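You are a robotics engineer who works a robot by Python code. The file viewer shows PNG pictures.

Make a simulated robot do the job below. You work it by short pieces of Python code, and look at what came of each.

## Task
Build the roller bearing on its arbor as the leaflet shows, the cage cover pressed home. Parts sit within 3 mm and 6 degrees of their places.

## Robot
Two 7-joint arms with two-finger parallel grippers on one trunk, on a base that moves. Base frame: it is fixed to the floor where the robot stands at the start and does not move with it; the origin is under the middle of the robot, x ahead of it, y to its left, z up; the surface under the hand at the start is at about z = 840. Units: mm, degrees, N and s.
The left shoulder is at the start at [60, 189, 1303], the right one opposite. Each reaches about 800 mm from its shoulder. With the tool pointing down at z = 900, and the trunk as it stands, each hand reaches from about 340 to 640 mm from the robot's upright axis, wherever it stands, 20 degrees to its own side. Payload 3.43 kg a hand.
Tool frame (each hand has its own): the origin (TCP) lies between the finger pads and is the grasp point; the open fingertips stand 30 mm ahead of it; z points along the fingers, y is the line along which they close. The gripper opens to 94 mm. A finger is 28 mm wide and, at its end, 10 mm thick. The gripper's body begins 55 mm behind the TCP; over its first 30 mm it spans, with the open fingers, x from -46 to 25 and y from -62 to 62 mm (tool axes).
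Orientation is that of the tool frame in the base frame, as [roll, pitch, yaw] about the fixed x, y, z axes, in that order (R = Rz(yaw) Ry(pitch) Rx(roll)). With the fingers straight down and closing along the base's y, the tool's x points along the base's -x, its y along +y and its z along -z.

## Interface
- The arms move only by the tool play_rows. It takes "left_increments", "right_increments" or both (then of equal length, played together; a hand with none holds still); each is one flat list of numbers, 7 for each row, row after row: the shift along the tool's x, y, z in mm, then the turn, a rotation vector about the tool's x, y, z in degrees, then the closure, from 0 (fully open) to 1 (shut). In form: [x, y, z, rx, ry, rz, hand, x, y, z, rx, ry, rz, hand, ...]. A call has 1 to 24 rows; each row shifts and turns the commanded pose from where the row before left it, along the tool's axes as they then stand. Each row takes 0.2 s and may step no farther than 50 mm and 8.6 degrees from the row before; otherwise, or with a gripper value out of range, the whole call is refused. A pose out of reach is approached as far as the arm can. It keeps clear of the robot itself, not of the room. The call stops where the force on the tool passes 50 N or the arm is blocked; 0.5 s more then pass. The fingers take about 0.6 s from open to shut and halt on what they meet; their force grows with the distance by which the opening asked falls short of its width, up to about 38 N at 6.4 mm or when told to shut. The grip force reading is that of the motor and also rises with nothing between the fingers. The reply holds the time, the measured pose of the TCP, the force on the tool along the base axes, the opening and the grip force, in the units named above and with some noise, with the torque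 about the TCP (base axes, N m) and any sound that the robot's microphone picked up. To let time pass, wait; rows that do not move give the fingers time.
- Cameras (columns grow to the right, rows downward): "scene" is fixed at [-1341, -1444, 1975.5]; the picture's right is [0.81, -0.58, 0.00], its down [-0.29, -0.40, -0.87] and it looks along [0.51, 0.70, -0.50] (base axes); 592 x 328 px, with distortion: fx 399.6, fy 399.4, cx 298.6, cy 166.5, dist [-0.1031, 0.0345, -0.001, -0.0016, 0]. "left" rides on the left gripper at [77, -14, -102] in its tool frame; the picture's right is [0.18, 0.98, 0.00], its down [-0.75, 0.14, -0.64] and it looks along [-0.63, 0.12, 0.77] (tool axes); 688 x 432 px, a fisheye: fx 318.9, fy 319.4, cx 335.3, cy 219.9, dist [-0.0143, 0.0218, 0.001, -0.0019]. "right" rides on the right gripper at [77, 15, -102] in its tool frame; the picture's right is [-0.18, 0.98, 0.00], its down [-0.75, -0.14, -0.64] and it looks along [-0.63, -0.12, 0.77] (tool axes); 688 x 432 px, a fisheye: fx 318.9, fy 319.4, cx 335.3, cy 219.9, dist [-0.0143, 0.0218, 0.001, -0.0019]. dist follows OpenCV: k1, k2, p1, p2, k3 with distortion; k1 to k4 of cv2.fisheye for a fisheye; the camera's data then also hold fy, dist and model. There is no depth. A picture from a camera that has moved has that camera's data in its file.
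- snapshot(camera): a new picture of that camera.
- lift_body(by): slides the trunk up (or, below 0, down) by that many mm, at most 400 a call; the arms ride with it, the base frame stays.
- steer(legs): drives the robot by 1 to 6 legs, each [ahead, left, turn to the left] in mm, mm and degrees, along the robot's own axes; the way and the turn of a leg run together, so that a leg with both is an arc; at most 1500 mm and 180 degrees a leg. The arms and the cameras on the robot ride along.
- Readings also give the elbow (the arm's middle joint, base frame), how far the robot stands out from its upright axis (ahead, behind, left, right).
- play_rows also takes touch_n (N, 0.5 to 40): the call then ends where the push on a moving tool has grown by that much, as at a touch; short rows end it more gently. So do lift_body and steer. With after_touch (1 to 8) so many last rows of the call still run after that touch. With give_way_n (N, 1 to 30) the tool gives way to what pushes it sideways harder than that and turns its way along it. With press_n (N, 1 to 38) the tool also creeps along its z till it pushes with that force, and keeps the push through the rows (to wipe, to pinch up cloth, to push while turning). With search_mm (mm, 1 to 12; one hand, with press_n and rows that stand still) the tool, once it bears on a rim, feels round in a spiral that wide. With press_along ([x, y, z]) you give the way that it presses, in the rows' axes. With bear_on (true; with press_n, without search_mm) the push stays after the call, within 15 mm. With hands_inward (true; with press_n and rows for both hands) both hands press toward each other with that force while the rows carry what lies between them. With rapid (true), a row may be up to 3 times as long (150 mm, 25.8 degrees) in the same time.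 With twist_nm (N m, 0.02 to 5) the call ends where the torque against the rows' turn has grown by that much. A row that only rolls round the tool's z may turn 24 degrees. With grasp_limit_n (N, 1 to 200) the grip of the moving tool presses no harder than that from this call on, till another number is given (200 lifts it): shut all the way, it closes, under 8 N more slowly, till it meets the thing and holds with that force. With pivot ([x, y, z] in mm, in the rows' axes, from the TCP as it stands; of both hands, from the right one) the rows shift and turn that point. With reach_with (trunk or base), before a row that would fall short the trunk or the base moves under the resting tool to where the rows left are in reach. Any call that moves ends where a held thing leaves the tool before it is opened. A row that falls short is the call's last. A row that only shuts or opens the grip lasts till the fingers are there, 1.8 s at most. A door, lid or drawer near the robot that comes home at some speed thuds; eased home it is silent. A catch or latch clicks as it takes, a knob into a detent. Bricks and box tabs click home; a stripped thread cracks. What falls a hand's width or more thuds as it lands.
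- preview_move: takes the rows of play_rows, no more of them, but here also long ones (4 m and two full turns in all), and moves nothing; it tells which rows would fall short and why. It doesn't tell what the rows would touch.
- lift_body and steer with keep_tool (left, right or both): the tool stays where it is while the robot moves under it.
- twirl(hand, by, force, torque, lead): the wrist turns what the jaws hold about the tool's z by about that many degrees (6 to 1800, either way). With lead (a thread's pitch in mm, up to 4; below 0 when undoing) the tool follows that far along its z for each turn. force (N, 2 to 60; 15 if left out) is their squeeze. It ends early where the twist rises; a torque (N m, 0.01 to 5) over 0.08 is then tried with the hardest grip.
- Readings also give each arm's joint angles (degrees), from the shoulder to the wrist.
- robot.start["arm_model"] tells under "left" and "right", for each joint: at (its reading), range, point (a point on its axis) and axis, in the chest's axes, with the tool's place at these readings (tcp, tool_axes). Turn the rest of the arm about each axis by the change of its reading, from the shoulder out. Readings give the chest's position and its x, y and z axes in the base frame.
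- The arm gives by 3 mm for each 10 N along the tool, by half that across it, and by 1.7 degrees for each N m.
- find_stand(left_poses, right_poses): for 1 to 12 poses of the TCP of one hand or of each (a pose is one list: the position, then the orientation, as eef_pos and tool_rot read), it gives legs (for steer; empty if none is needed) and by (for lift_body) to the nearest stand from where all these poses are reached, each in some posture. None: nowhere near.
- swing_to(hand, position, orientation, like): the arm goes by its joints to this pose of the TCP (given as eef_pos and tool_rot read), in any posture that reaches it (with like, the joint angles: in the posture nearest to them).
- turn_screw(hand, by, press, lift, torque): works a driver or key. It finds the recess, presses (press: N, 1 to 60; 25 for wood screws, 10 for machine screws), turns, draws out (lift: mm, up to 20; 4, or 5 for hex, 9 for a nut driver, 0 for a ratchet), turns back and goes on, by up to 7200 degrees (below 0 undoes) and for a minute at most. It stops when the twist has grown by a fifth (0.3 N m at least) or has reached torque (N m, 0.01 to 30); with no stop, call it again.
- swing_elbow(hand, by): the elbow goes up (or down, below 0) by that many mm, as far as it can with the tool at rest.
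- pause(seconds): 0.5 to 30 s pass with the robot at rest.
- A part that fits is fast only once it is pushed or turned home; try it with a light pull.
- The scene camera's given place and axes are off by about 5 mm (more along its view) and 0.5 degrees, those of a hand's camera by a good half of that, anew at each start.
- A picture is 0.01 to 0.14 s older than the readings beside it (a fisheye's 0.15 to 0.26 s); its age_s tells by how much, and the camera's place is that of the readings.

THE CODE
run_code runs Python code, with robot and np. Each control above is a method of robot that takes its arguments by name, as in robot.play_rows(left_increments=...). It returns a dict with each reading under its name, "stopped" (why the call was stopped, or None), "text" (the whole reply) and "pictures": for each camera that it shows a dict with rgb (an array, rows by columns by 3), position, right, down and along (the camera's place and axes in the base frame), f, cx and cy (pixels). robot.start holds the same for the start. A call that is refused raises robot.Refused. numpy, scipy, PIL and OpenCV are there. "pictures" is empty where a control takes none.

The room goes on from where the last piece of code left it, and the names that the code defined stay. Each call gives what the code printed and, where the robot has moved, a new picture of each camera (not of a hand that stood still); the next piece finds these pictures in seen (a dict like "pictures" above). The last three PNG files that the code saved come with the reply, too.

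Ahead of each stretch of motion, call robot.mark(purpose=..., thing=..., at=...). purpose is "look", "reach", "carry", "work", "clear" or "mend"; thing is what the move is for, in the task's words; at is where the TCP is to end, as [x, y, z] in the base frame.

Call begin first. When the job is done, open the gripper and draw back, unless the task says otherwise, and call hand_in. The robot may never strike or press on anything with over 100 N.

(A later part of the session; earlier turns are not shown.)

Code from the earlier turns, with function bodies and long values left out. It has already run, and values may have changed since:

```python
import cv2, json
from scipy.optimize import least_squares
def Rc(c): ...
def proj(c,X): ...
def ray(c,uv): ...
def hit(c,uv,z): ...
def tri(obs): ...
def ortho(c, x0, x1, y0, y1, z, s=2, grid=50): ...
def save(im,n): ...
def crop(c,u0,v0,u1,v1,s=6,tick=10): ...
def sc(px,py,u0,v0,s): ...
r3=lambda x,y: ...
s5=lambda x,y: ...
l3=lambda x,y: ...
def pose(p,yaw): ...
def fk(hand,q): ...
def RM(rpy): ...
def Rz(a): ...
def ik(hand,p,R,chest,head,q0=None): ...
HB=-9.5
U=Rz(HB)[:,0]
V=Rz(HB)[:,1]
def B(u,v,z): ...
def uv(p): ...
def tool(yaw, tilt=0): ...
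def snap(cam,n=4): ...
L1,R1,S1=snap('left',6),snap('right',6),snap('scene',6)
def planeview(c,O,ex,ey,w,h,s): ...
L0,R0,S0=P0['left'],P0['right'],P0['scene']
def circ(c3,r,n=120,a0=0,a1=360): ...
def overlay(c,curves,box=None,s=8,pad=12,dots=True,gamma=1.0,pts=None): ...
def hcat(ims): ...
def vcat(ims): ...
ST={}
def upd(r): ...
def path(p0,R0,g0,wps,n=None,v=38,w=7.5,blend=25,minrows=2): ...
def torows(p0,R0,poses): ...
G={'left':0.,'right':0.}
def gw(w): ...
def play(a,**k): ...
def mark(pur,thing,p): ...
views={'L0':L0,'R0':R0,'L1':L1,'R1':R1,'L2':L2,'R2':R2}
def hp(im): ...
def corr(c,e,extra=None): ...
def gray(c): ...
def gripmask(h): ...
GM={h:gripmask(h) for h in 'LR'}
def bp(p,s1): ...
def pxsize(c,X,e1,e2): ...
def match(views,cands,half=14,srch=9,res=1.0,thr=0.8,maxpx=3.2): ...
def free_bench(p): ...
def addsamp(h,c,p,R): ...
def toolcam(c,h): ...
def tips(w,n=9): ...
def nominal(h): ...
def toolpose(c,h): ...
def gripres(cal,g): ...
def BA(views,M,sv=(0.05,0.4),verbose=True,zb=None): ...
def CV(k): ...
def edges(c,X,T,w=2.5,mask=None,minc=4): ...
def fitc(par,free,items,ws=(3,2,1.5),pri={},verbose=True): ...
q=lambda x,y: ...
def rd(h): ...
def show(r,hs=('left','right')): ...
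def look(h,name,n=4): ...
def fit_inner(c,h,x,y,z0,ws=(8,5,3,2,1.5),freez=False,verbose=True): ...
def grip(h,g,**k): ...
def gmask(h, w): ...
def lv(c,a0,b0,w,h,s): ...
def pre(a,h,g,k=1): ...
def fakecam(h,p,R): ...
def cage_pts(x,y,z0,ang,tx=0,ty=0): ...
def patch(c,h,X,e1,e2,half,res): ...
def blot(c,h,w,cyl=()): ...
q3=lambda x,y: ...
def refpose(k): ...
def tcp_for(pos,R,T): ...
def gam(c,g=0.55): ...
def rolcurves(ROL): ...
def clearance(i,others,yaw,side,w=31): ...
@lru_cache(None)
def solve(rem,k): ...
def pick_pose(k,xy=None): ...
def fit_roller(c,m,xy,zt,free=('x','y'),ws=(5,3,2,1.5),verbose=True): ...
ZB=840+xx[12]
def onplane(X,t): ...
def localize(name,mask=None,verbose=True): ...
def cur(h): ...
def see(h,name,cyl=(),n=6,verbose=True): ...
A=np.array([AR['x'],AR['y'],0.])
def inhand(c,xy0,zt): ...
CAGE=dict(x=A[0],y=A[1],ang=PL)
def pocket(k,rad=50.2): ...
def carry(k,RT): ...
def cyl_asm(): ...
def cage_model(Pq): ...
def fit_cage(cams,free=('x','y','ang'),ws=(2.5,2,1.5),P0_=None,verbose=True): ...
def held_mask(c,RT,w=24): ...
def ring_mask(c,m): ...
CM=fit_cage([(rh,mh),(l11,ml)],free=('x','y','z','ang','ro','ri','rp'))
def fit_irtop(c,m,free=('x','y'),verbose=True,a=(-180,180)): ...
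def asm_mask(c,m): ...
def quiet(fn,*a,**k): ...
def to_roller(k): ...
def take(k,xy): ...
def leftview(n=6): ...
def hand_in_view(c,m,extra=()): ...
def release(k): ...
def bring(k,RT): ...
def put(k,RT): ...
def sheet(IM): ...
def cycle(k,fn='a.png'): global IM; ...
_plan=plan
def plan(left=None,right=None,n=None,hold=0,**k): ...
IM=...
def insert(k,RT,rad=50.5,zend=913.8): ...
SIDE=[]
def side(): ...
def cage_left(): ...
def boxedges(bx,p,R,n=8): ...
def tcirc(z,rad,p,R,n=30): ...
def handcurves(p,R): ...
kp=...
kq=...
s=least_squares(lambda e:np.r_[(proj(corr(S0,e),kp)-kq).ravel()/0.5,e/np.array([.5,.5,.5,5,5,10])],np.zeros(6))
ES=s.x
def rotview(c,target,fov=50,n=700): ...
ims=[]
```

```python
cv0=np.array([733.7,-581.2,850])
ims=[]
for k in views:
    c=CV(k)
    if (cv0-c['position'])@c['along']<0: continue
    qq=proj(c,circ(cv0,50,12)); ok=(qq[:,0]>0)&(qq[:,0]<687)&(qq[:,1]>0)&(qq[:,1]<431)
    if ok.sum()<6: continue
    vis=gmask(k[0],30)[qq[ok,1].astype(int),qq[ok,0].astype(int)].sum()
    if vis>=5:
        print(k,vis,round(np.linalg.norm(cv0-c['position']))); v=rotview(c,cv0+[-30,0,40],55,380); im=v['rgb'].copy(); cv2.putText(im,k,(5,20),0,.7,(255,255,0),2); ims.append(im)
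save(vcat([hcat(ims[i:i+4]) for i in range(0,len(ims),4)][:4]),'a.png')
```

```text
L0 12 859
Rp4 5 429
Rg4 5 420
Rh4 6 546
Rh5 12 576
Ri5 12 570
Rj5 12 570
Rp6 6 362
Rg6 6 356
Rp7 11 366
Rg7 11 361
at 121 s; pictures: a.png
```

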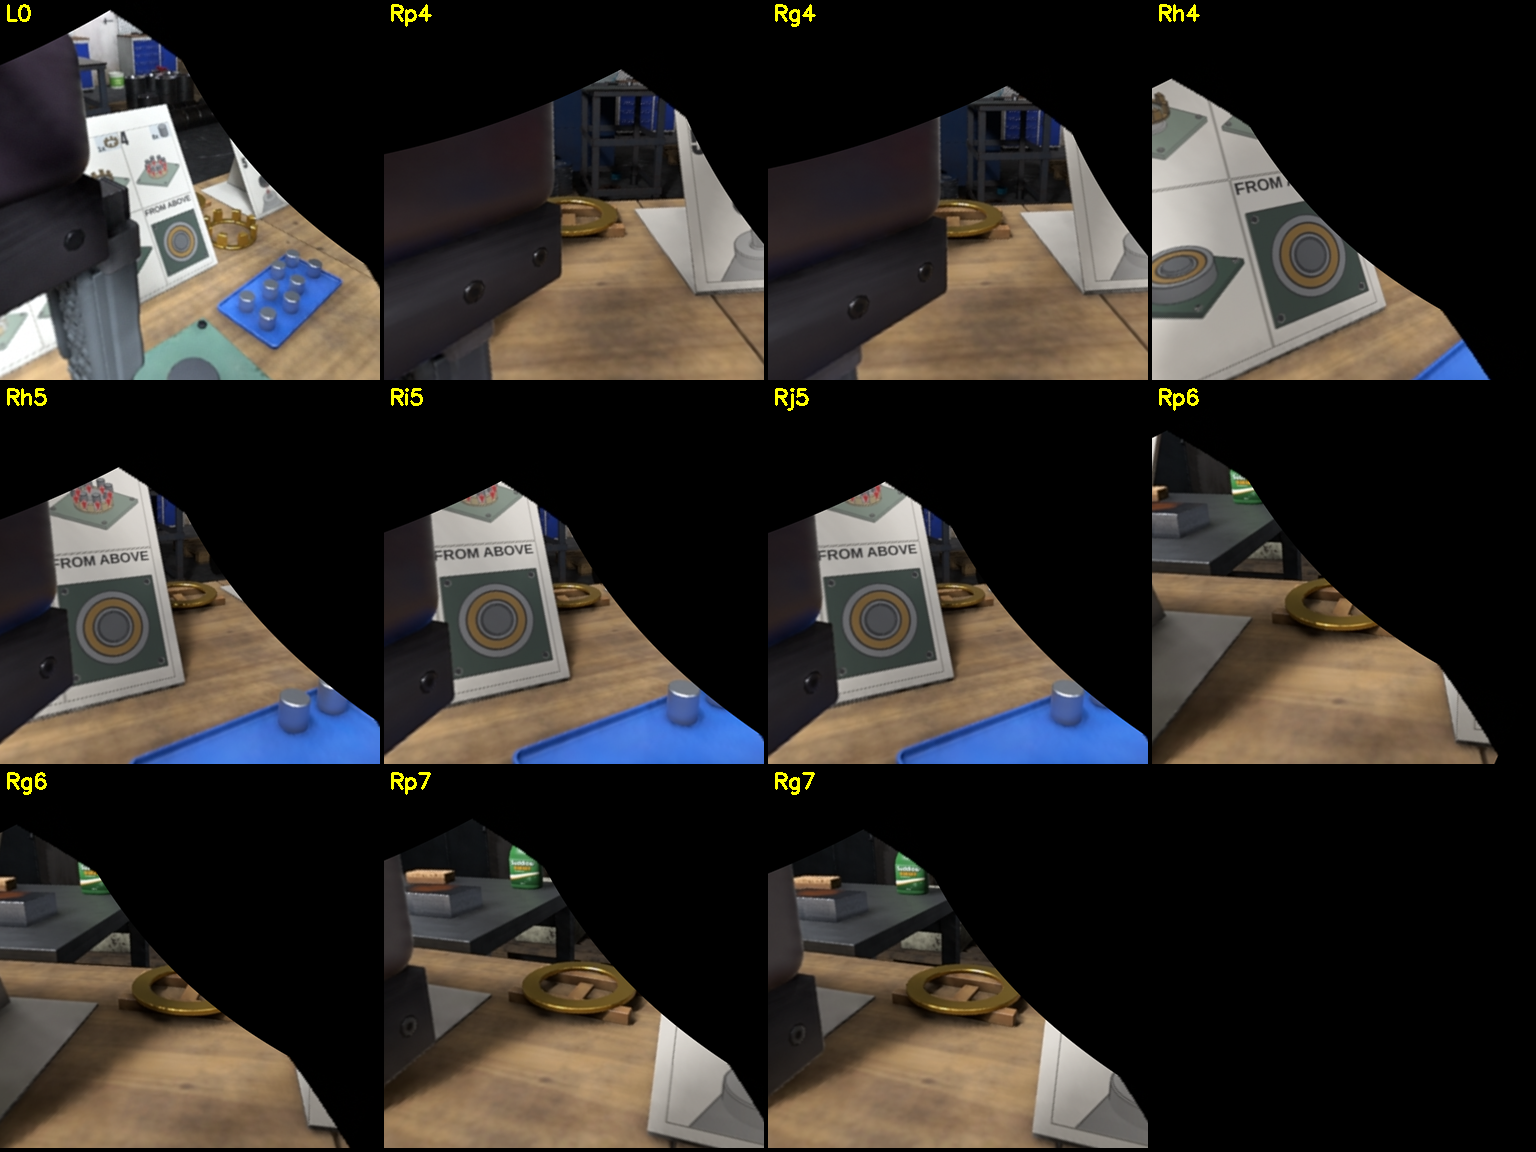

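```python
vs=[('R2',GM['R']),('Rp4',gmask('R',32)),('Rp7',gmask('R',32)),('Rp6',gmask('R',32))]
its=[]
for k,m in vs:
    c=CV(k); its+=[(c,m,'ri','zt',-70,70),(c,m,'ro','zt',110,250),(c,m,'ro','zb',-60,60),(c,m,'ri','zb',125,235)]
CO,cs=fitc(dict(x=730,y=-581,zt=853,zb=848,ri=38.7,ro=55.7),['x','y','zt','zb','ri','ro'],its,ws=(3,2,1.5,1.2))
print(uv(np.array([CO['x'],CO['y'],0])))
ims=[]
for j,(k,m) in enumerate(vs):
    c=CV(k); v=rotview(c,[CO['x'],CO['y'],850],26,640); ims.append(overlay(v,[x[::2] for x in cs[4*j:4*j+4]],box=[0,100,640,540],s=1,gamma=.7))
save(vcat([hcat(ims[:2]),hcat(ims[2:])]),'a.png')
# board edges
r2=CV('R2')
print('roller BR',uv(hit(r2,[436,61],ZB)),'cone BL',uv(hit(r2,[266,154],ZB)))
print('roller TR',uv(tri([(CV('L0'),sc(46,692,20,160,4)),(corr(S0,ES),sc(800,296,405,95,9)),(CV('R1'),[585.5,389.5])])[0]))
Se=corr(S0,ES); print('cone BL scene',uv(hit(Se,sc(303,503,460,125,8),ZB)),'TL',uv(hit(Se,sc(547,102,460,125,8),1100)),'BR',uv(hit(Se,sc(888,846,460,125,8),ZB)))
```

```text
{'x': 730.26, 'y': -581.5, 'zt': 855.72, 'zb': 850.87, 'ri': 39.34, 'ro': 55.39}
  n,med,mad [(44, -0.11, 0.16), None, (14, -0.06, 0.18), None, (22, 0.24, 0.24), (23, 0.24, 0.24), (19, 0.12, 0.14), (14, -0.07, 0.16), (46, -0.06, 0.1), (34, 0.13, 0.25), (37, -0.19, 0.19), (37, 0.06, 0.16), (27, 0.24, 0.27), (13, -0.32, 0.37), (30, 0.19, 0.19), (11, -0.17, 0.17)]
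[ 816.21 -452.99    0.  ]
roller BR [ 598.34 -368.58  838.19] cone BL [ 665.65 -541.73  838.19]
roller TR [ 746.27 -369.34 1104.19]
cone BL scene [ 662.   -548.42  838.19] TL [ 818.11 -544.01 1100.  ] BR [ 664.47 -969.92  838.19]
at 121 s; pictures: a.png
```

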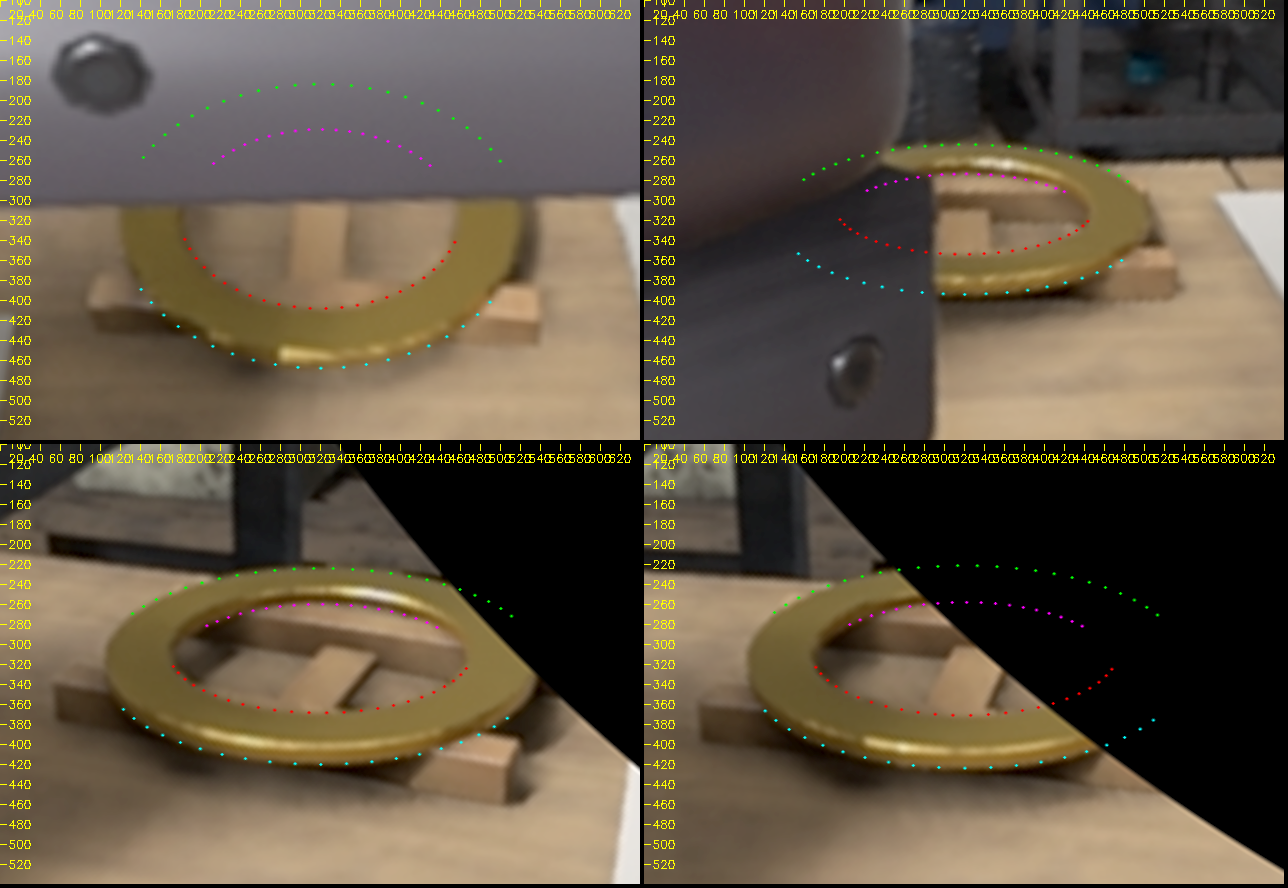

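```python
def surf_box(bx,d=10):
    g=[np.linspace(a,b,max(2,int((b-a)/d)+1)) for a,b in bx]; X=np.array(np.meshgrid(*g)).reshape(3,-1).T
    return X[np.any([(X[:,i]==bx[i][0])|(X[:,i]==bx[i][1]) for i in range(3)],0)]
HANDP=np.concatenate([surf_box([(-16,16),(-36,36),(-55,14)]),surf_box([(-14,14),(-26,26),(14,31)]),surf_box([(-26,26),(-54,54),(-102,-55)]),surf_box([(-47,-26),(-25,25),(-95,-55)]),surf_box([(62,100),(-4,34),(-130,-86)]),surf_box([(26,65),(-10,30),(-135,-108)])]+[circ([0,0,z],37,24) for z in range(-185,-100,10)])
BOARDS=[(598,746,-368.5,47),(665.5,817,-966,-541.5)]
def board_dist(X):
    u=X@U;v=X@V;z=X[:,2]; out=[]
    for u0,u1,v0,v1 in BOARDS:
        d=np.array([u1-u0,1104-838.]); s=np.clip(((u-u0)*d[0]+(z-838)*d[1])/(d@d),0,1)
        out.append(np.sqrt((u-u0-s*d[0])**2+(z-838-s*d[1])**2+np.maximum(0,np.maximum(v0-v,v-v1))**2))
    return np.array(out)
def arm_clear(p,R,q,ch,extra=None):
    X=HANDP@R.T+p
    if extra is not None: X=np.r_[X,extra@R.T+p]
    d=board_dist(X).min(1)
    _,_,pts=fk('right',q); pts=[Rz(-9.3)@x+ch for x in pts]
    F=np.linspace(pts[5],pts[3],15); d=np.minimum(d,board_dist(F).min(1)-48)
    return d
Cv=np.array([CO['x'],CO['y'],0]); RM_=47.3
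def cover_grasp(beta,th,zc=850.9):
    e=Rz(HB+180-beta)[:,0]; yaw=HB+90-beta   # left side for beta>0
    if beta<0: yaw=HB-90-beta
    R=tool(yaw,th); corner=np.array([14,0,31.0]); t=np.radians(th)
    # middle of the contact patch (3 mm above the lowest corner) on the rim's radial line
    mid=corner+R.T@np.array([0,0,3.0])+ (3/np.tan(t)-3*np.tan(t))/2*(R.T@Rz(yaw)[:,0])
    return Cv+RM_*e+[0,0,zc+3]-R@mid,R
ch0=np.array([50.5,-215.5,1192.5])
for dz in(0,-50):
  ch=ch0+[0,0,dz]
  for beta in(35,45,55,65,75,-55,-65):
    for th in(25,30,35,40,45):
        p,R=cover_grasp(beta,th); q,e=ik('right',p,R,ch,-9.3,q0=np.array([8,85,0,40,0,20,-8.]))
        if e<1.5: print(dz,beta,th,uv(p),q,e,arm_clear(p,R,q,ch))
```

```text
0 45 30 [ 779.16 -423.16  884.75] [ 11.  89.   1.  29.  34.  48. -76.] 0.0 [50.89 27.5 ]
0 45 35 [ 777.53 -424.78  884.32] [ 12.  83.  13.  25.  42.  46. -83.] 0.0 [53.67 23.44]
0 45 40 [ 775.89 -426.43  883.65] [ 14.  80.  25.  14.  48.  48. -88.] 0.0 [57.96 19.92]
0 45 45 [ 774.27 -428.05  882.72] [ 15.  81.  32.   4.  53.  50. -91.] 0.0 [61.76 15.53]
0 55 25 [ 786.68 -415.93  884.91] [  8.  91.  -4.  30.  23.  46. -56.] 0.0 [47.95 48.04]
0 55 30 [ 784.9  -417.18  884.75] [  9.  82.   7.  33.  33.  39. -66.] 0.0 [47.61 41.94]
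0 55 35 [ 783.02 -418.49  884.32] [ 10.  76.  23.  25.  42.  38. -75.] 0.0 [46.33 36.39]
0 55 40 [ 781.11 -419.83  883.65] [ 11.  74.  38.   8.  47.  40. -78.] 0.0 [46.14 31.47]
0 55 45 [ 779.24 -421.14  882.72] [ 13.  73.  44.   4.  55.  39. -86.] 0.0 [47.68 27.29]
0 65 25 [ 793.57 -411.36  884.91] [  6.  89.  -3.  33.  19.  41. -43.] 0.0 [33.04 55.12]
0 65 30 [ 791.6  -412.28  884.75] [  7.  80.   8.  37.  30.  32. -54.] 0.0 [40.91 50.44]
0 65 35 [ 789.51 -413.25  884.32] [  8.  72.  27.  26.  39.  30. -63.] 0.0 [40.92 46.25]
0 65 40 [ 787.41 -414.24  883.65] [  9.  70.  45.   6.  43.  32. -65.] 0.0 [41.3  42.55]
0 65 45 [ 785.33 -415.21  882.72] [ 10.  68.  51.   4.  55.  29. -78.] 0.0 [40.72 39.3 ]
0 75 25 [ 801.14 -408.06  884.91] [  4.  90.  -4.  33.  13.  38. -28.] 0.0 [12.93 64.88]
0 75 30 [ 799.04 -408.63  884.75] [  5.  81.   5.  40.  22.  27. -37.] 0.0 [23.95 61.98]
0 75 35 [ 796.82 -409.22  884.32] [  5.  72.  24.  32.  32.  22. -47.] 0.0 [25.79 59.51]
0 75 40 [ 794.57 -409.82  883.65] [  6.  67.  45.  12.  37.  22. -51.] 0.0 [30.76 57.39]
0 75 45 [ 792.36 -410.42  882.72] [  7.  66.  54.   4.  49.  20. -63.] 0.0 [32.58 55.55]
0 -55 25 [ 786.68 -490.06  884.91] [  5.  89.  -2.  33. -19.  40.  42.] 0.0 [20.85 14.86]
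0 -55 30 [ 784.9  -488.81  884.75] [  4.  80.  10.  35. -29.  32.  52.] 0.0 [14.01 18.13]
0 -55 35 [ 783.02 -487.49  884.32] [  3.  72.  31.  21. -36.  31.  60.] 0.0 [ 7.5  20.35]
0 -55 40 [ 781.11 -486.16  883.65] [  2.  70.  46.   4. -41.  32.  63.] 0.0 [ 3.26 22.72]
0 -55 45 [ 779.24 -484.84  882.72] [  1.  82.  -5.  64.  87. -23. -62.] 0.0 [-0.79 25.13]
0 -65 25 [ 793.57 -494.62  884.91] [  7.  90.  -4.  33. -12.  38.  26.] 0.0 [34.87  6.41]
0 -65 30 [ 791.6  -493.7   884.75] [  6.  81.   6.  39. -21.  27.  35.] 0.0 [31.49  9.18]
0 -65 35 [ 789.51 -492.73  884.32] [  6.  72.  26.  29. -30.  22.  44.] 0.0 [28.92 12.15]
0 -65 40 [ 787.41 -491.75  883.65] [  5.  68.  47.   8. -34.  23.  47.] 0.0 [27.44 13.79]
0 -65 45 [ 785.33 -490.78  882.72] [  5.  81.  -5.  67.  68. -16. -52.] 0.0 [27.46 15.62]
-50 45 25 [ 780.7  -421.62  884.91] [  9.  87.  -9.  37.  25.  53. -67.] 0.0 [50.17 31.79]
-50 45 30 [ 779.16 -423.16  884.75] [ 11.  79.   3.  37.  34.  48. -76.] 0.0 [50.89 27.5 ]
-50 45 35 [ 777.53 -424.78  884.32] [ 12.  73.  13.  35.  42.  46. -84.] 0.0 [53.67 23.44]
-50 45 40 [ 775.89 -426.43  883.65] [ 14.  69.  25.  27.  49.  47. -90.] 0.0 [57.96 19.92]
-50 45 45 [ 774.27 -428.05  882.72] [ 15.  68.  37.  14.  54.  49. -93.] 0.0 [61.76 15.53]
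-50 55 25 [ 786.68 -415.93  884.91] [  8.  81.  -1.  38.  23.  46. -56.] 0.0 [47.95 48.04]
-50 55 30 [ 784.9  -417.18  884.75] [  9.  74.   7.  41.  33.  40. -66.] 0.0 [47.61 41.94]
-50 55 35 [ 783.02 -418.49  884.32] [ 10.  67.  21.  36.  42.  37. -75.] 0.0 [46.33 36.39]
-50 55 40 [ 781.11 -419.83  883.65] [ 11.  62.  38.  22.  49.  38. -80.] 0.0 [46.14 31.47]
-50 55 45 [ 779.24 -421.14  882.72] [ 13.  62.  52.   4.  52.  41. -82.] 0.0 [47.68 27.29]
-50 65 25 [ 793.57 -411.36  884.91] [  6.  80.  -1.  40.  19.  41. -43.] 0.0 [32.65 55.12]
-50 65 30 [ 791.6  -412.28  884.75] [  7.  72.   7.  44.  29.  33. -53.] 0.0 [40.91 50.44]
-50 65 35 [ 789.51 -413.25  884.32] [  8.  64.  25.  37.  39.  30. -63.] 0.0 [40.92 46.25]
-50 65 40 [ 787.41 -414.24  883.65] [  9.  58.  45.  19.  45.  30. -68.] 0.0 [41.3  42.55]
-50 65 45 [ 785.33 -415.21  882.72] [ 10.  58.  58.   4.  50.  31. -72.] 0.0 [40.72 39.3 ]
-50 75 25 [ 801.14 -408.06  884.91] [  4.  80.  -2.  40.  13.  39. -27.] 0.0 [13.12 64.88]
-50 75 30 [ 799.04 -408.63  884.75] [  5.  73.   4.  47.  21.  28. -36.] 0.0 [24.46 61.98]
-50 75 35 [ 796.82 -409.22  884.32] [  5.  65.  20.  42.  32.  22. -47.] 0.0 [25.62 59.51]
-50 75 40 [ 794.57 -409.82  883.65] [  6.  57.  44.  23.  38.  22. -52.] 0.0 [30.76 57.39]
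-50 75 45 [ 792.36 -410.42  882.72] [  7.  56.  60.   4.  42.  23. -56.] 0.0 [32.58 55.55]
-50 -55 25 [ 786.68 -490.06  884.91] [  5.  79.  -1.  40. -19.  41.  42.] 0.0 [20.85 14.86]
-50 -55 30 [ 784.9  -488.81  884.75] [  4.  72.   9.  43. -28.  33.  51.] 0.0 [14.03 18.13]
-50 -55 35 [ 783.02 -487.49  884.32] [  3.  63.  28.  33. -37.  30.  60.] 0.0 [ 7.99 20.35]
-50 -55 40 [ 781.11 -486.16  883.65] [  2.  58.  48.  13. -42.  31.  64.] 0.0 [ 4.2  22.72]
-50 -55 45 [ 779.24 -484.84  882.72] [  1.  57.  58.   4. -50.  31.  71.] 0.0 [ 0.57 25.13]
-50 -65 25 [ 793.57 -494.62  884.91] [  7.  80.  -2.  40. -12.  38.  26.] 0.0 [34.87  6.41]
-50 -65 30 [ 791.6  -493.7   884.75] [  6.  73.   5.  46. -20.  28.  34.] 0.0 [31.49  9.18]
-50 -65 35 [ 789.51 -492.73  884.32] [  6.  64.  23.  40. -30.  22.  44.] 0.0 [28.92 12.15]
-50 -65 40 [ 787.41 -491.75  883.65] [  5.  57.  47.  20. -35.  22.  49.] 0.0 [27.44 13.79]
-50 -65 45 [ 785.33 -490.78  882.72] [  5.  55.  60.   4. -41.  22.  54.] 0.0 [27.46 15.62]
at 121 s; pictures: none, as the robot has not moved
```

```python
BETA,TH=67,28
pgc,Rgc=cover_grasp(BETA,TH,849.0); print(uv(pgc))
def check_path(ps,q0,extra=None,every=1):
    q=np.array(q0,float)
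    for j,(p,R,g) in enumerate(ps):
        q,e=ik('right',p,R,ch0,-9.3,q0=q)
        if j%every==0 or j==len(ps)-1: print(j,uv(p).round(),q,e,arm_clear(p,R,q,ch0,extra).round())
p,R=cur('right'); YW=HB+90-BETA
WIN=[(p+[0,0,25],R,gw(32)),(B(520,-400,965),tool(HB+45,4),gw(32)),(B(660,-425,945),tool(YW,18),gw(32)),(pgc+[-12,0,32],Rgc,gw(32)),(pgc+[0,0,20],Rgc,gw(32))]
ps=path(p,R,G['right'],WIN,v=36,blend=20); print(len(ps)); check_path(ps,ST['right_joint angles'],every=2)
CT=Rgc.T@(Cv+[0,0,850.2]-pgc); CRT=Rgc.T
covp=circ([0,0,0],56,36)@CRT.T+CT
for ps_ in(60,90,115,140):
    Rp=tool(HB+ps_,TH); pp=A+[0,0,900]-Rp@CT
    print('place',ps_,uv(pp)); 
    W=[(pgc+[0,0,30],Rgc,1),(B(660,-425,925),tool(YW,22),1),(B(530,-410,945),tool(YW+15,18),1),(pp+[0,0,12],Rp,1),(pp,Rp,1)]
    ps=path(pgc,Rgc,1,W,v=34,blend=20); check_path(ps,[7,83,5,35,25,35,-48],covp,every=3)
```

```text
[ 793.85 -411.1   882.94]
17
0 [ 413. -224.  930.] [-32.  21.  40. 104.  -1.  15. -58.] 0.0 [168. 374.]
2 [ 439. -267.  947.] [-22.  18.  39. 105.   2.  16. -59.] 0.0 [152. 332.]
4 [ 473. -323.  955.] [-11.  19.  38. 103.   5.  18. -59.] 0.0 [125. 272.]
6 [ 507. -378.  962.] [ -0.  21.  36.  99.   7.  22. -57.] 0.0 [100. 218.]
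8 [ 561. -407.  959.] [  5.  28.  33.  90.  13.  24. -55.] 0.0 [ 69. 163.]
10 [ 628. -419.  950.] [  7.  37.  30.  78.  21.  24. -53.] 0.0 [ 20. 112.]
12 [ 695. -422.  936.] [  7.  49.  25.  65.  25.  25. -51.] 0.0 [ 7. 77.]
14 [ 762. -415.  920.] [  7.  65.  16.  48.  26.  30. -50.] 0.0 [14. 56.]
16 [ 794. -411.  903.] [  6.  79.   8.  36.  24.  35. -46.] 0.0 [33. 53.]
place 60 [ 370.32 -149.01  932.74]
0 [ 794. -411.  896.] [  6.  81.   6.  37.  24.  34. -46.] 0.0 [34. 53.]
3 [ 714. -419.  920.] [  7.  55.  22.  63.  33.  23. -59.] 0.0 [ 6. 32.]
6 [ 615. -420.  932.] [  9.  33.  40.  78.  44.  18. -78.] 0.0 [20. 43.]
9 [ 523. -398.  945.] [  9.  11.  58.  87.  52.  17. -97.] 0.0 [ 47. 120.]
12 [ 471. -313.  945.] [  -4.   -8.   78.   87.   68.   16. -106.] 0.0 [ 66. 211.]
15 [ 418. -227.  945.] [ -23.  -16.   84.   92.   98.   13. -126.] 0.0 [109. 309.]
18 [ 371. -151.  941.] [ -41.  -16.   86.   91.  132.   12. -150.] 0.0 [146. 398.]
19 [ 370. -149.  933.] [ -42.  -16.   89.   88.  134.   12. -151.] 0.0 [143. 399.]
place 90 [ 366.1  -173.22  932.74]
0 [ 794. -411.  896.] [  6.  81.   6.  37.  24.  34. -46.] 0.0 [34. 53.]
3 [ 717. -419.  920.] [  7.  55.  22.  61.  32.  23. -58.] 0.0 [ 4. 34.]
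6 [ 621. -421.  931.] [  9.  34.  40.  77.  43.  18. -76.] 0.0 [19. 39.]
9 [ 529. -404.  944.] [  9.  13.  56.  87.  50.  18. -95.] 0.0 [ 47. 112.]
12 [ 472. -326.  945.] [   0.   -3.   73.   87.   60.   21. -113.] 0.0 [ 60. 203.]
15 [ 417. -246.  945.] [ -13.  -13.   83.   88.   68.   24. -123.] 0.0 [105. 303.]
18 [ 367. -175.  941.] [ -28.  -16.   89.   85.   73.   26. -130.] 0.0 [146. 398.]
19 [ 366. -173.  933.] [ -29.  -15.   91.   83.   75.   25. -131.] 0.0 [143. 399.]
place 115 [ 372.31 -192.82  932.74]
0 [ 794. -411.  897.] [  6.  80.   6.  37.  24.  34. -46.] 0.0 [35. 53.]
3 [ 712. -420.  920.] [  7.  54.  23.  63.  33.  23. -59.] 0.0 [ 4. 31.]
6 [ 611. -419.  932.] [  9.  32.  41.  78.  45.  18. -79.] 0.0 [22. 46.]
9 [ 521. -398.  945.] [  9.  12.  57.  87.  51.  19. -99.] 0.0 [ 46. 121.]
12 [ 475. -335.  945.] [   3.    3.   68.   87.   55.   25. -118.] 0.0 [ 55. 197.]
15 [ 430. -272.  945.] [  -7.   -2.   73.   88.   55.   30. -130.] 0.0 [ 92. 284.]
18 [ 384. -209.  945.] [ -19.   -2.   75.   86.   54.   35. -139.] 0.0 [136. 345.]
20 [ 372. -193.  933.] [ -22.    0.   77.   83.   55.   35. -142.] 0.0 [143. 351.]
place 140 [ 386.22 -207.95  932.74]
0 [ 794. -411.  896.] [  6.  81.   6.  37.  24.  34. -46.] 0.0 [34. 53.]
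3 [ 716. -419.  920.] [  7.  54.  23.  62.  32.  23. -58.] 0.0 [ 5. 33.]
6 [ 618. -420.  932.] [  9.  33.  40.  77.  44.  18. -77.] 0.0 [19. 41.]
9 [ 528. -405.  945.] [ 10.  14.  55.  87.  50.  18. -97.] 0.0 [ 47. 112.]
12 [ 496. -362.  945.] [   7.    9.   61.   86.   50.   26. -114.] 0.0 [ 39. 163.]
15 [ 465. -319.  945.] [   1.    7.   64.   86.   46.   32. -126.] 0.0 [ 61. 224.]
18 [ 435. -276.  945.] [  -6.    7.   65.   84.   42.   38. -136.] 0.0 [ 90. 278.]
21 [ 404. -233.  945.] [ -15.    9.   65.   82.   38.   43. -145.] 0.0 [126. 303.]
24 [ 386. -208.  933.] [ -21.   13.   65.   79.   36.   44. -150.] 0.0 [143. 322.]
at 121 s; pictures: none, as the robot has not moved
```

```python
HP2=HANDP[::2]
for name,extra in(('empty',None),('cover',covp)):
  X0=HP2 if extra is None else np.r_[HP2,extra]
  for ps_,th in((23,28),(23,18),(35,24),(45,20),(45,28),(60,15)):
    row=[]
    for u in range(790,560,-25):
        best=max((board_dist(X0@tool(HB+ps_,th).T+B(u,v,915)).min(),v) for v in range(-470,-395,3))
        row.append('%d:%d/%d'%(u,best[1],best[0]))
    print(name,ps_,th,' '.join(row))
```

```text
empty 23 28 790:-428/38 765:-437/33 740:-443/34 715:-452/36 690:-461/42 665:-461/51 640:-467/57 615:-470/62 590:-470/71 565:-470/84
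empty 23 18 790:-431/40 765:-437/35 740:-446/32 715:-455/34 690:-461/39 665:-464/47 640:-467/56 615:-470/62 590:-470/71 565:-470/84
empty 35 24 790:-422/43 765:-431/31 740:-437/31 715:-446/33 690:-455/42 665:-458/52 640:-467/56 615:-470/64 590:-470/75 565:-470/89
empty 45 20 790:-419/44 765:-431/34 740:-434/31 715:-443/32 690:-449/40 665:-458/52 640:-467/57 615:-470/68 590:-470/80 565:-470/95
empty 45 28 790:-416/40 765:-422/34 740:-428/31 715:-437/32 690:-443/43 665:-458/51 640:-467/57 615:-470/68 590:-470/80 565:-470/95
empty 60 15 790:-398/37 765:-425/33 740:-437/36 715:-440/35 690:-446/39 665:-452/49 640:-461/59 615:-467/72 590:-470/87 565:-470/100
cover 23 28 790:-428/38 765:-437/33 740:-443/32 715:-434/21 690:-431/15 665:-425/19 640:-428/19 615:-434/27 590:-431/43 565:-437/58
cover 23 18 790:-431/40 765:-437/35 740:-440/26 715:-434/16 690:-431/9 665:-422/18 640:-428/19 615:-434/27 590:-434/43 565:-434/59
cover 35 24 790:-422/43 765:-431/31 740:-437/31 715:-437/25 690:-431/21 665:-425/21 640:-431/20 615:-431/29 590:-431/43 565:-440/54
cover 45 20 790:-419/44 765:-431/34 740:-434/31 715:-440/29 690:-431/26 665:-428/24 640:-431/23 615:-428/34 590:-434/41 565:-443/51
cover 45 28 790:-416/40 765:-422/34 740:-428/31 715:-437/32 690:-428/31 665:-431/25 640:-431/23 615:-428/35 590:-434/40 565:-443/50
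cover 60 15 790:-398/37 765:-425/33 740:-437/36 715:-440/35 690:-437/29 665:-431/28 640:-431/30 615:-428/37 590:-440/40 565:-446/49
at 121 s; pictures: none, as the robot has not moved
```

```python
def ortho_uv(c,u0,u1,v0,v1,z,s=5,g=10):
    im=planeview(c,B(u1,v1,z),-V,-U,v1-v0,u1-u0,s).copy(); im=(255*(im/255.)**.7).astype(np.uint8); ov=im.copy()
    for u in range(int(np.ceil(u0/g)*g),u1,g): y=int((u1-u)*s); cv2.line(ov,(0,y),(im.shape[1],y),(0,255,255),1); cv2.putText(im,str(u),(2,y),0,.4,(255,255,0),1);cv2.putText(ov,str(u),(2,y),0,.4,(255,255,0),1)
    for v in range(int(np.ceil(v0/g)*g),v1,g): x=int((v1-v)*s); cv2.line(ov,(x,0),(x,im.shape[0]),(0,255,255),1); cv2.putText(im,str(v),(x-18,12),0,.38,(255,255,0),1);cv2.putText(ov,str(v),(x-18,12),0,.38,(255,255,0),1)
    return cv2.addWeighted(im,.8,ov,.2,0)
save(hcat([ortho_uv(CV(k),745,885,-530,-375,850.2) for k in('R2','Rp7')]),'a.png')
for beta in(70,73,76):
    for th in (28,31):
        p_,R_g=cover_grasp(beta,th,849); q,e=ik('right',p_,R_g,ch0,-9.3,q0=np.array([8,85,0,40,0,20,-8.]))
        cor=[uv(p_+R_g@[14,y,31])[:2] for y in(-24,-14,8.7,14,24)]
        print(beta,th,q,e,arm_clear(p_,R_g,q,ch0),arm_clear(p_+[0,0,20],R_g,q,ch0),np.round(cor,0).tolist())
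```

```text
70 28 [  6.  84.   2.  38.  22.  32. -42.] 0.0 [32.92 57.58] [31.4  56.55] [[806.0, -432.0], [803.0, -422.0], [795.0, -401.0], [793.0, -396.0], [790.0, -387.0]]
70 31 [  6.  79.  10.  38.  29.  28. -48.] 0.0 [33.19 55.38] [31.72 54.74] [[807.0, -432.0], [803.0, -422.0], [796.0, -401.0], [794.0, -396.0], [790.0, -387.0]]
73 28 [  5.  84.   1.  38.  20.  31. -36.] 0.0 [23.69 60.9 ] [23.69 60.16] [[807.0, -431.0], [805.0, -422.0], [798.0, -400.0], [796.0, -395.0], [793.0, -385.0]]
73 31 [  5.  79.   8.  39.  26.  26. -43.] 0.0 [24.59 59.02] [24.59 58.67] [[808.0, -431.0], [805.0, -422.0], [798.0, -400.0], [797.0, -395.0], [794.0, -385.0]]
76 28 [  4.  85.   0.  38.  17.  31. -31.] 0.0 [13.64 64.39] [13.64 63.87] [[809.0, -431.0], [806.0, -421.0], [801.0, -399.0], [799.0, -394.0], [797.0, -384.0]]
76 31 [  5.  80.   7.  40.  23.  25. -37.] 0.0 [23.92 62.83] [23.59 62.69] [[809.0, -431.0], [807.0, -421.0], [801.0, -399.0], [800.0, -394.0], [797.0, -384.0]]
at 121 s; pictures: a.png
```

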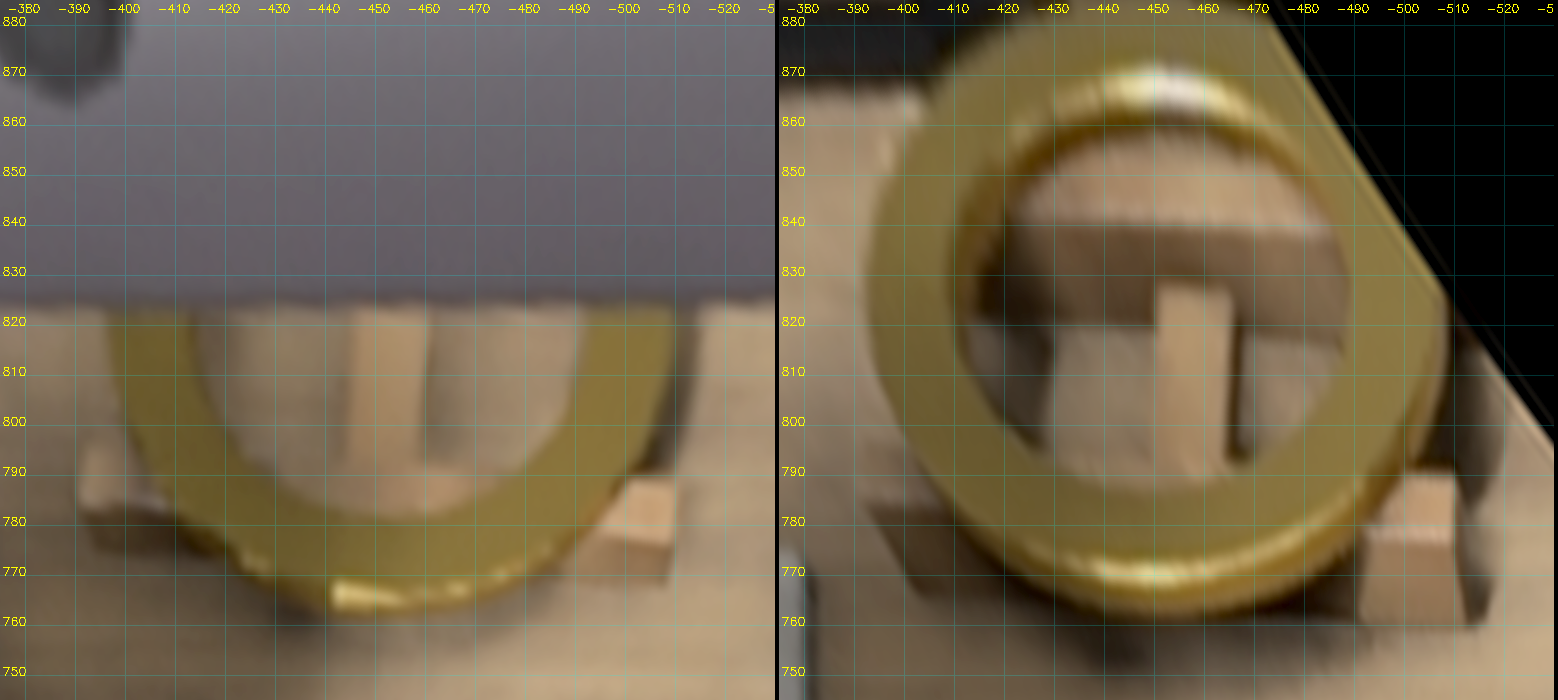

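```python
pgc,Rgc=cover_grasp(67,28,850.5); WC=gw(31)
p,R=cur('right')
WIN=[(p+[0,0,26],R,WC),(B(500,-405,960),tool(HB+50,4),WC),(B(590,-460,950),tool(HB+32,11),WC),(B(690,-456,935),tool(YW,20),WC),(B(745,-440,922),tool(YW,25),WC),(pgc+[-6,-5,28],Rgc,WC),(pgc+[0,0,18],Rgc,WC)]
ps=path(p,R,G['right'],WIN,v=36,blend=14); print(len(ps)); check_path(ps,ST['right_joint angles'])
a=_plan(right=WIN,v=36,blend=14,hold=3)
print(len(a['right_increments'])//7, robot.preview_move(**a)['text'])
```

```text
17
0 [ 413. -224.  931.] [-32.  21.  40. 104.  -1.  15. -58.] 0.0 [169. 374.]
1 [ 422. -242.  944.] [-28.  18.  39. 106.   1.  16. -59.] 0.0 [167. 362.]
2 [ 437. -275.  947.] [-21.  18.  39. 106.   3.  16. -60.] 0.0 [153. 327.]
3 [ 453. -307.  950.] [-14.  18.  39. 106.   5.  16. -62.] 0.0 [141. 294.]
4 [ 469. -340.  954.] [ -8.  18.  38. 105.   7.  17. -63.] 0.0 [128. 263.]
5 [ 484. -372.  957.] [ -1.  19.  37. 103.   8.  19. -63.] 0.0 [116. 234.]
6 [ 501. -403.  959.] [  4.  21.  36. 100.   9.  21. -63.] 0.0 [110. 207.]
7 [ 530. -424.  957.] [  8.  25.  35.  95.  13.  22. -63.] 0.0 [ 98. 172.]
8 [ 561. -442.  953.] [ 10.  30.  33.  89.  16.  24. -62.] 0.0 [ 86. 137.]
9 [ 593. -458.  950.] [ 12.  35.  30.  83.  18.  25. -60.] 0.0 [ 72. 104.]
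10 [ 628. -458.  944.] [ 12.  40.  28.  77.  22.  26. -59.] 0.0 [54. 79.]
11 [ 664. -457.  939.] [ 12.  46.  25.  70.  24.  26. -57.] 0.0 [50. 60.]
12 [ 699. -453.  933.] [ 11.  52.  22.  64.  26.  27. -55.] 0.0 [33. 48.]
13 [ 733. -444.  925.] [ 10.  59.  18.  56.  27.  28. -55.] 0.0 [30. 38.]
14 [ 765. -429.  918.] [  8.  68.  13.  48.  27.  31. -52.] 0.0 [28. 41.]
15 [ 788. -416.  910.] [  7.  76.   8.  41.  25.  33. -48.] 0.0 [31. 48.]
16 [ 794. -411.  902.] [  6.  79.   6.  38.  24.  34. -46.] 0.0 [34. 53.]
20 every row is in reach
at 121 s; pictures: scene
```

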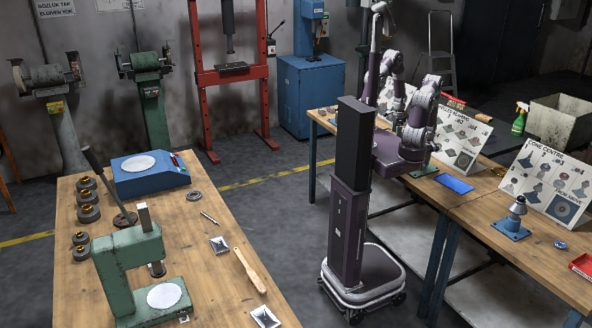

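```python
mark("reach","cage cover",pgc)
a=_plan(right=WIN,v=30,blend=14,hold=3)
r=play(a)
c=see('right','Rc0',[(Cv,70,838,858)])
its=[(c,gmask('R',31),'ri','zt',-80,80),(c,gmask('R',31),'ro','zt',100,260),(c,gmask('R',31),'ro','zb',-70,70),(c,gmask('R',31),'ri','zb',115,245)]
Q,cs=fitc(CO,['x','y'],its,ws=(6,4,3,2,1.5))
save(overlay(c,cs,s=5,gamma=.7,pad=25),'a.png')
li=leftview(); save(crop(gam(li,.75),30,85,170,245,6),'b.png')
```

```text
right xyz [ 716.43 -538.07  901.02] uv [ 795.42 -412.44] rpy [ 179.95   27.92 -166.08] rd-cam [-0.23 -0.53  1.58] 
   F [-0.5, -0.1, -0.5] T [-0.01, -0.01, 0.01] w 31.3 g 0.1 q [6.1, 78.4, 8.2, 35.6, 23.6, 35.1, -46.0]
  > stops so far: 1, the hardest at 52 N
t 126.6 chest z 1190.9
loc Rc0 0 [0. 0. 0. 0. 0. 0.] sd [0.9 0.9 0.9] med None
{'x': 734.66, 'y': -580.87, 'zt': 855.72, 'zb': 850.87, 'ri': 39.34, 'ro': 55.39}
  n,med,mad [(45, -0.02, 0.17), (33, 0.01, 0.16), (43, 0.14, 0.3), (13, 0.43, 0.48)]
at 127 s; pictures: scene, right, a.png, b.png
```

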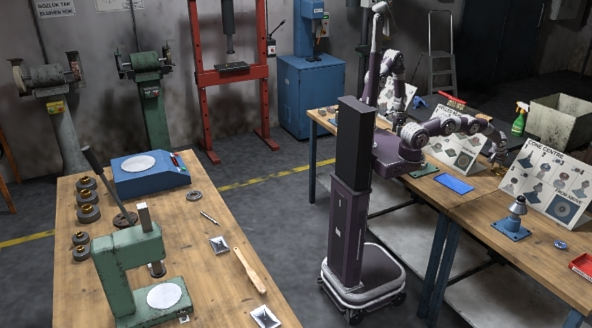

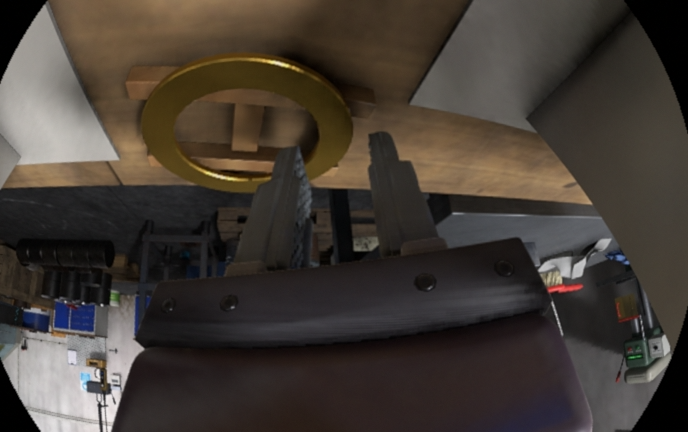

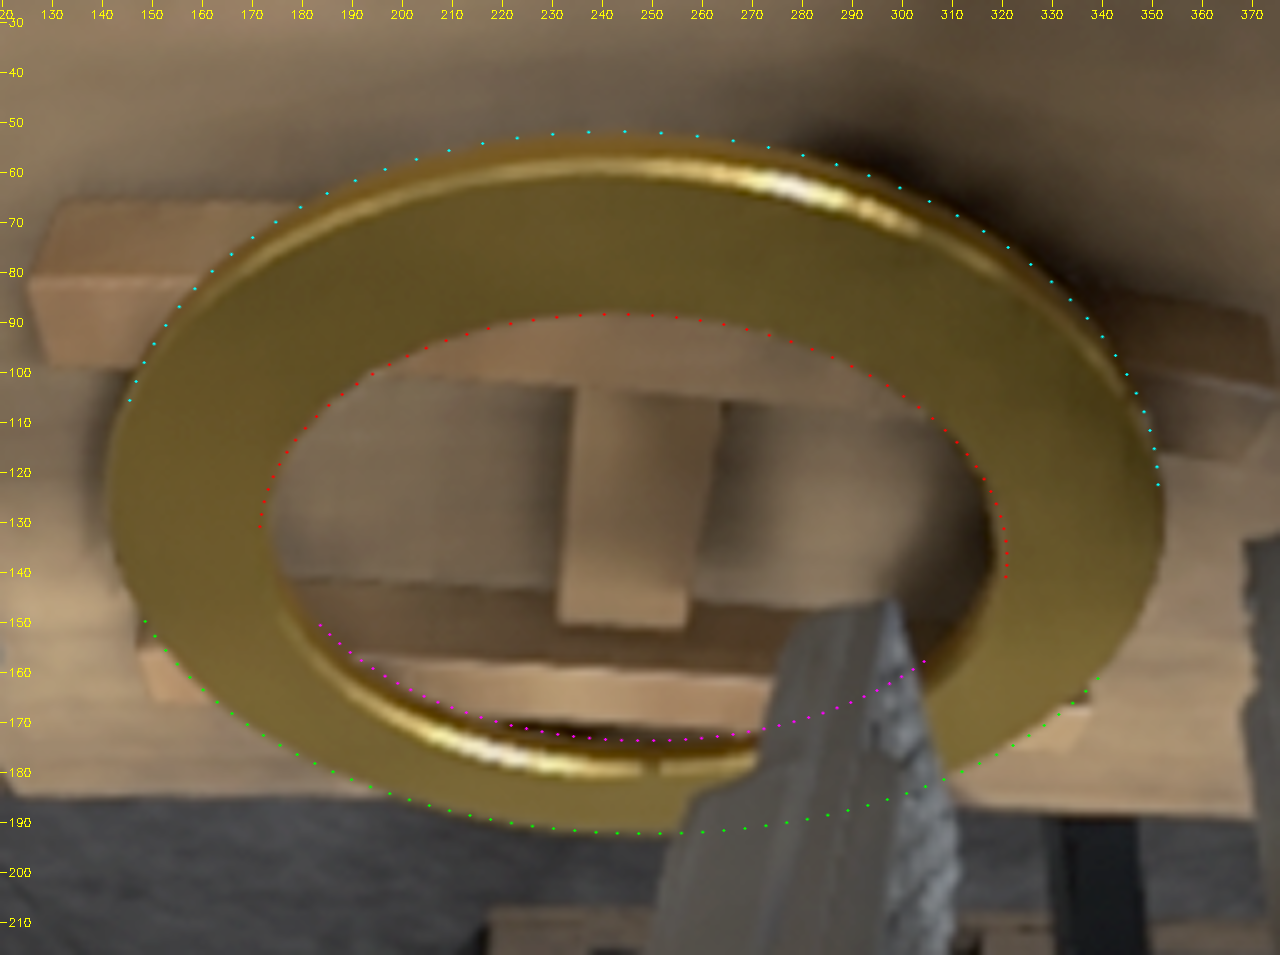

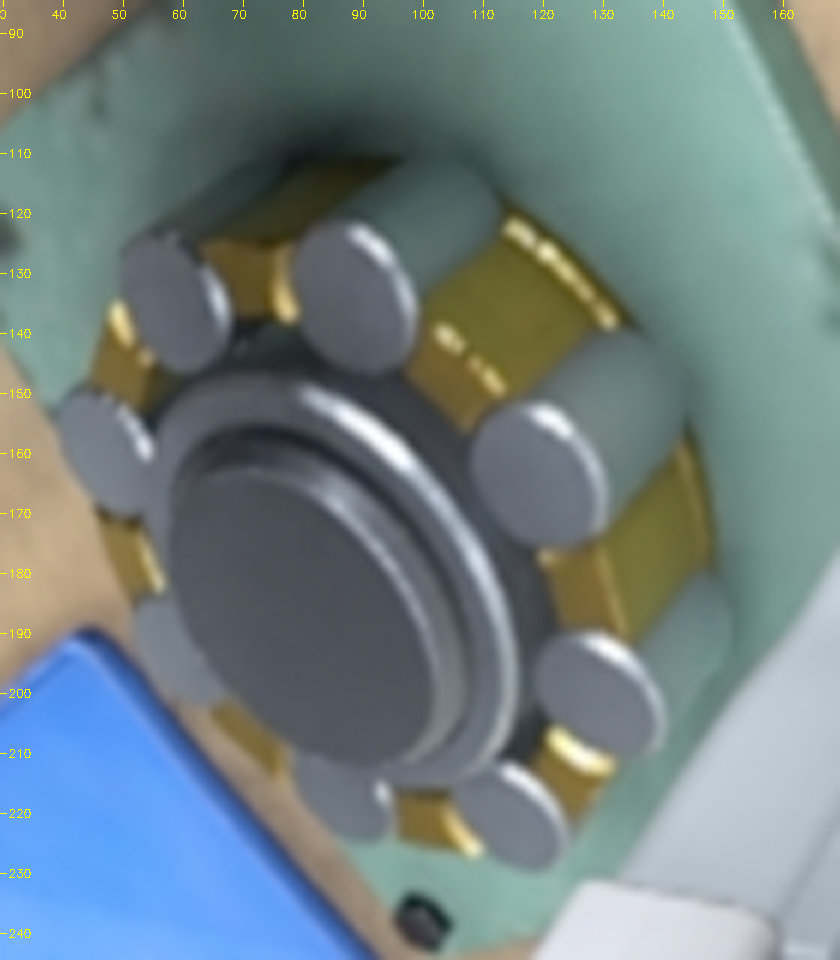

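```python
c=CV('Rc0'); m=gmask('R',31)
def cover_items(c,m): return [(c,m,'ri','zt',-80,80),(c,m,'ro','zt',100,260),(c,m,'ro','zb',-70,70),(c,m,'ri','zb',115,245)]
its=cover_items(c,m)
Q,cs=fitc(dict(CO,x=734.6,y=-580.9),['x','y','zb','ri','ro'],its,ws=(3,2,1.5))
for k,mm in vs:
    fitc(CO,['x','y'],cover_items(CV(k),mm),ws=(3,2,1.5))
its=sum([cover_items(CV(k),mm) for k,mm in vs+[('Rc0',m)]],[])
Q2,cs2=fitc(dict(CO,x=732.5,y=-581,zt=855,zb=850),['x','y','zt','zb','ri','ro'],its,ws=(4,3,2,1.5))
print('bar corners', uv(hit(c,[125.5,81],850.2)),uv(hit(c,[129.5,98],850.2)),uv(hit(c,[132,66],ZB)),uv(hit(c,[376,103],850.2)),uv(hit(c,[368,119],850.2)),uv(hit(c,[373,88],ZB)))
print('base sheet corner',uv(hit(c,[410,104],ZB+1)),uv(hit(c,[119,160],ZB+1)))
v=rotview(CV('Rp7'),cv0+[-30,0,40],55,380); print(uv(hit(v,[106,229.5],ZB+1)))
v=rotview(CV('Rp4'),cv0+[-30,0,40],55,380); print(uv(hit(v,[251,209],ZB+1)))
```

```text
{'x': 733.9, 'y': -580.84, 'zt': 855.72, 'zb': 852.06, 'ri': 38.63, 'ro': 55.48}
  n,med,mad [(53, 0.04, 0.2), (35, 0.09, 0.25), (43, -0.02, 0.2), (16, -0.16, 0.21)]
{'x': 730.44, 'y': -581.61, 'zt': 855.72, 'zb': 850.87, 'ri': 39.34, 'ro': 55.39}
  n,med,mad [(48, -0.08, 0.29), None, (27, -0.08, 0.71), None]
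{'x': 730.18, 'y': -581.85, 'zt': 855.72, 'zb': 850.87, 'ri': 39.34, 'ro': 55.39}
  n,med,mad [(25, 0.11, 0.23), (27, 0.25, 0.25), (22, 0.03, 0.15), (8, 0.15, 0.19)]
{'x': 730.58, 'y': -581.56, 'zt': 855.72, 'zb': 850.87, 'ri': 39.34, 'ro': 55.39}
  n,med,mad [(52, 0.05, 0.16), (37, -0.04, 0.24), (44, -0.03, 0.12), (34, -0.0, 0.14)]
{'x': 729.76, 'y': -581.71, 'zt': 855.72, 'zb': 850.87, 'ri': 39.34, 'ro': 55.39}
  n,med,mad [(32, 0.02, 0.15), (17, -0.14, 0.21), (33, -0.02, 0.07), (13, 0.02, 0.13)]
{'x': 730.2, 'y': -581.67, 'zt': 855.64, 'zb': 851.04, 'ri': 39.11, 'ro': 55.5}
  n,med,mad [(49, -0.12, 0.25), None, (24, -0.26, 0.63), None, (25, 0.21, 0.27), (26, 0.25, 0.25), (22, 0.14, 0.17), (8, 0.14, 0.21), (52, -0.07, 0.1), (37, 0.1, 0.23), (44, -0.15, 0.17), (35, 0.09, 0.18), (32, 0.26, 0.34), (17, -0.26, 0.35), (30, 0.33, 0.33), (14, -0.22, 0.22), (6, -1.06, 1.06), (11, 0.5, 0.5), (6, -0.15, 0.62), (12, 0.4, 0.4)]
bar corners [ 781.2  -508.46  850.2 ] [ 792.31 -509.4   850.2 ] [ 782.63 -509.46  838.19] [ 788.07 -390.71  850.2 ] [ 800.5  -390.59  850.2 ] [ 789.21 -389.85  838.19]
base sheet corner [ 795.43 -365.84  839.19] [ 862.48 -542.07  839.19]
[ 786.1  -370.24  839.19]
[ 858.43 -543.63  839.19]
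at 127 s; pictures: none, as the robot has not moved
```

```python
Cv=np.array([733.9,-580.85,0]); pgc,Rgc=cover_grasp(67,28,849.3)
p,R=cur('right'); print(pgc-p)
mark("reach","cage cover",pgc)
r=play(plan(right=[(np.r_[pgc[:2],p[2]-7],Rgc,WC),(pgc,Rgc,WC)],v=3.5,blend=2),touch_n=3)
views['Rc1']=snap('right',6); c=CV('Rc1'); p,R=cur('right')
Q,cs=fitc(dict(CO,x=Cv[0],y=Cv[1],ri=38.7,ro=55.45,zb=851.3),['x','y','zt','zb'],cover_items(c,gmask('R',31)),ws=(4,3,2,1.5))
print('corner',p+R@[14,0,31], 'rim',R.T@(np.array([Q['x'],Q['y'],Q['zt']])-p))
save(overlay(c,cs,s=4,gamma=.65,pad=45),'a.png')
```

```text
[  2.32   2.23 -17.77]
right xyz [ 718.17 -533.15  885.09] uv [ 796.31 -407.3 ] rpy [ 179.89   27.91 -166.76] rd-cam [-0.97 -1.25 -0.79] 
   F [0.3, -0.2, 2.1] T [0.0, 0.0, 0.01] w 31.0 g 0.1 q [5.5, 82.4, 6.8, 32.8, 22.9, 35.0, -44.4]
  > stops so far: 1, the hardest at 52 N
t 128.4 chest z 1191.0
{'x': 732.38, 'y': -579.98, 'zt': 856.22, 'zb': 852.5, 'ri': 38.7, 'ro': 55.45}
  n,med,mad [(50, 0.04, 0.21), (34, 0.13, 0.29), (40, -0.03, 0.15), (20, -0.25, 0.28)]
corner [ 720.24 -532.6   851.15] rim [ 10.77 -48.89  26.88]
at 128 s; pictures: scene, right, a.png
```

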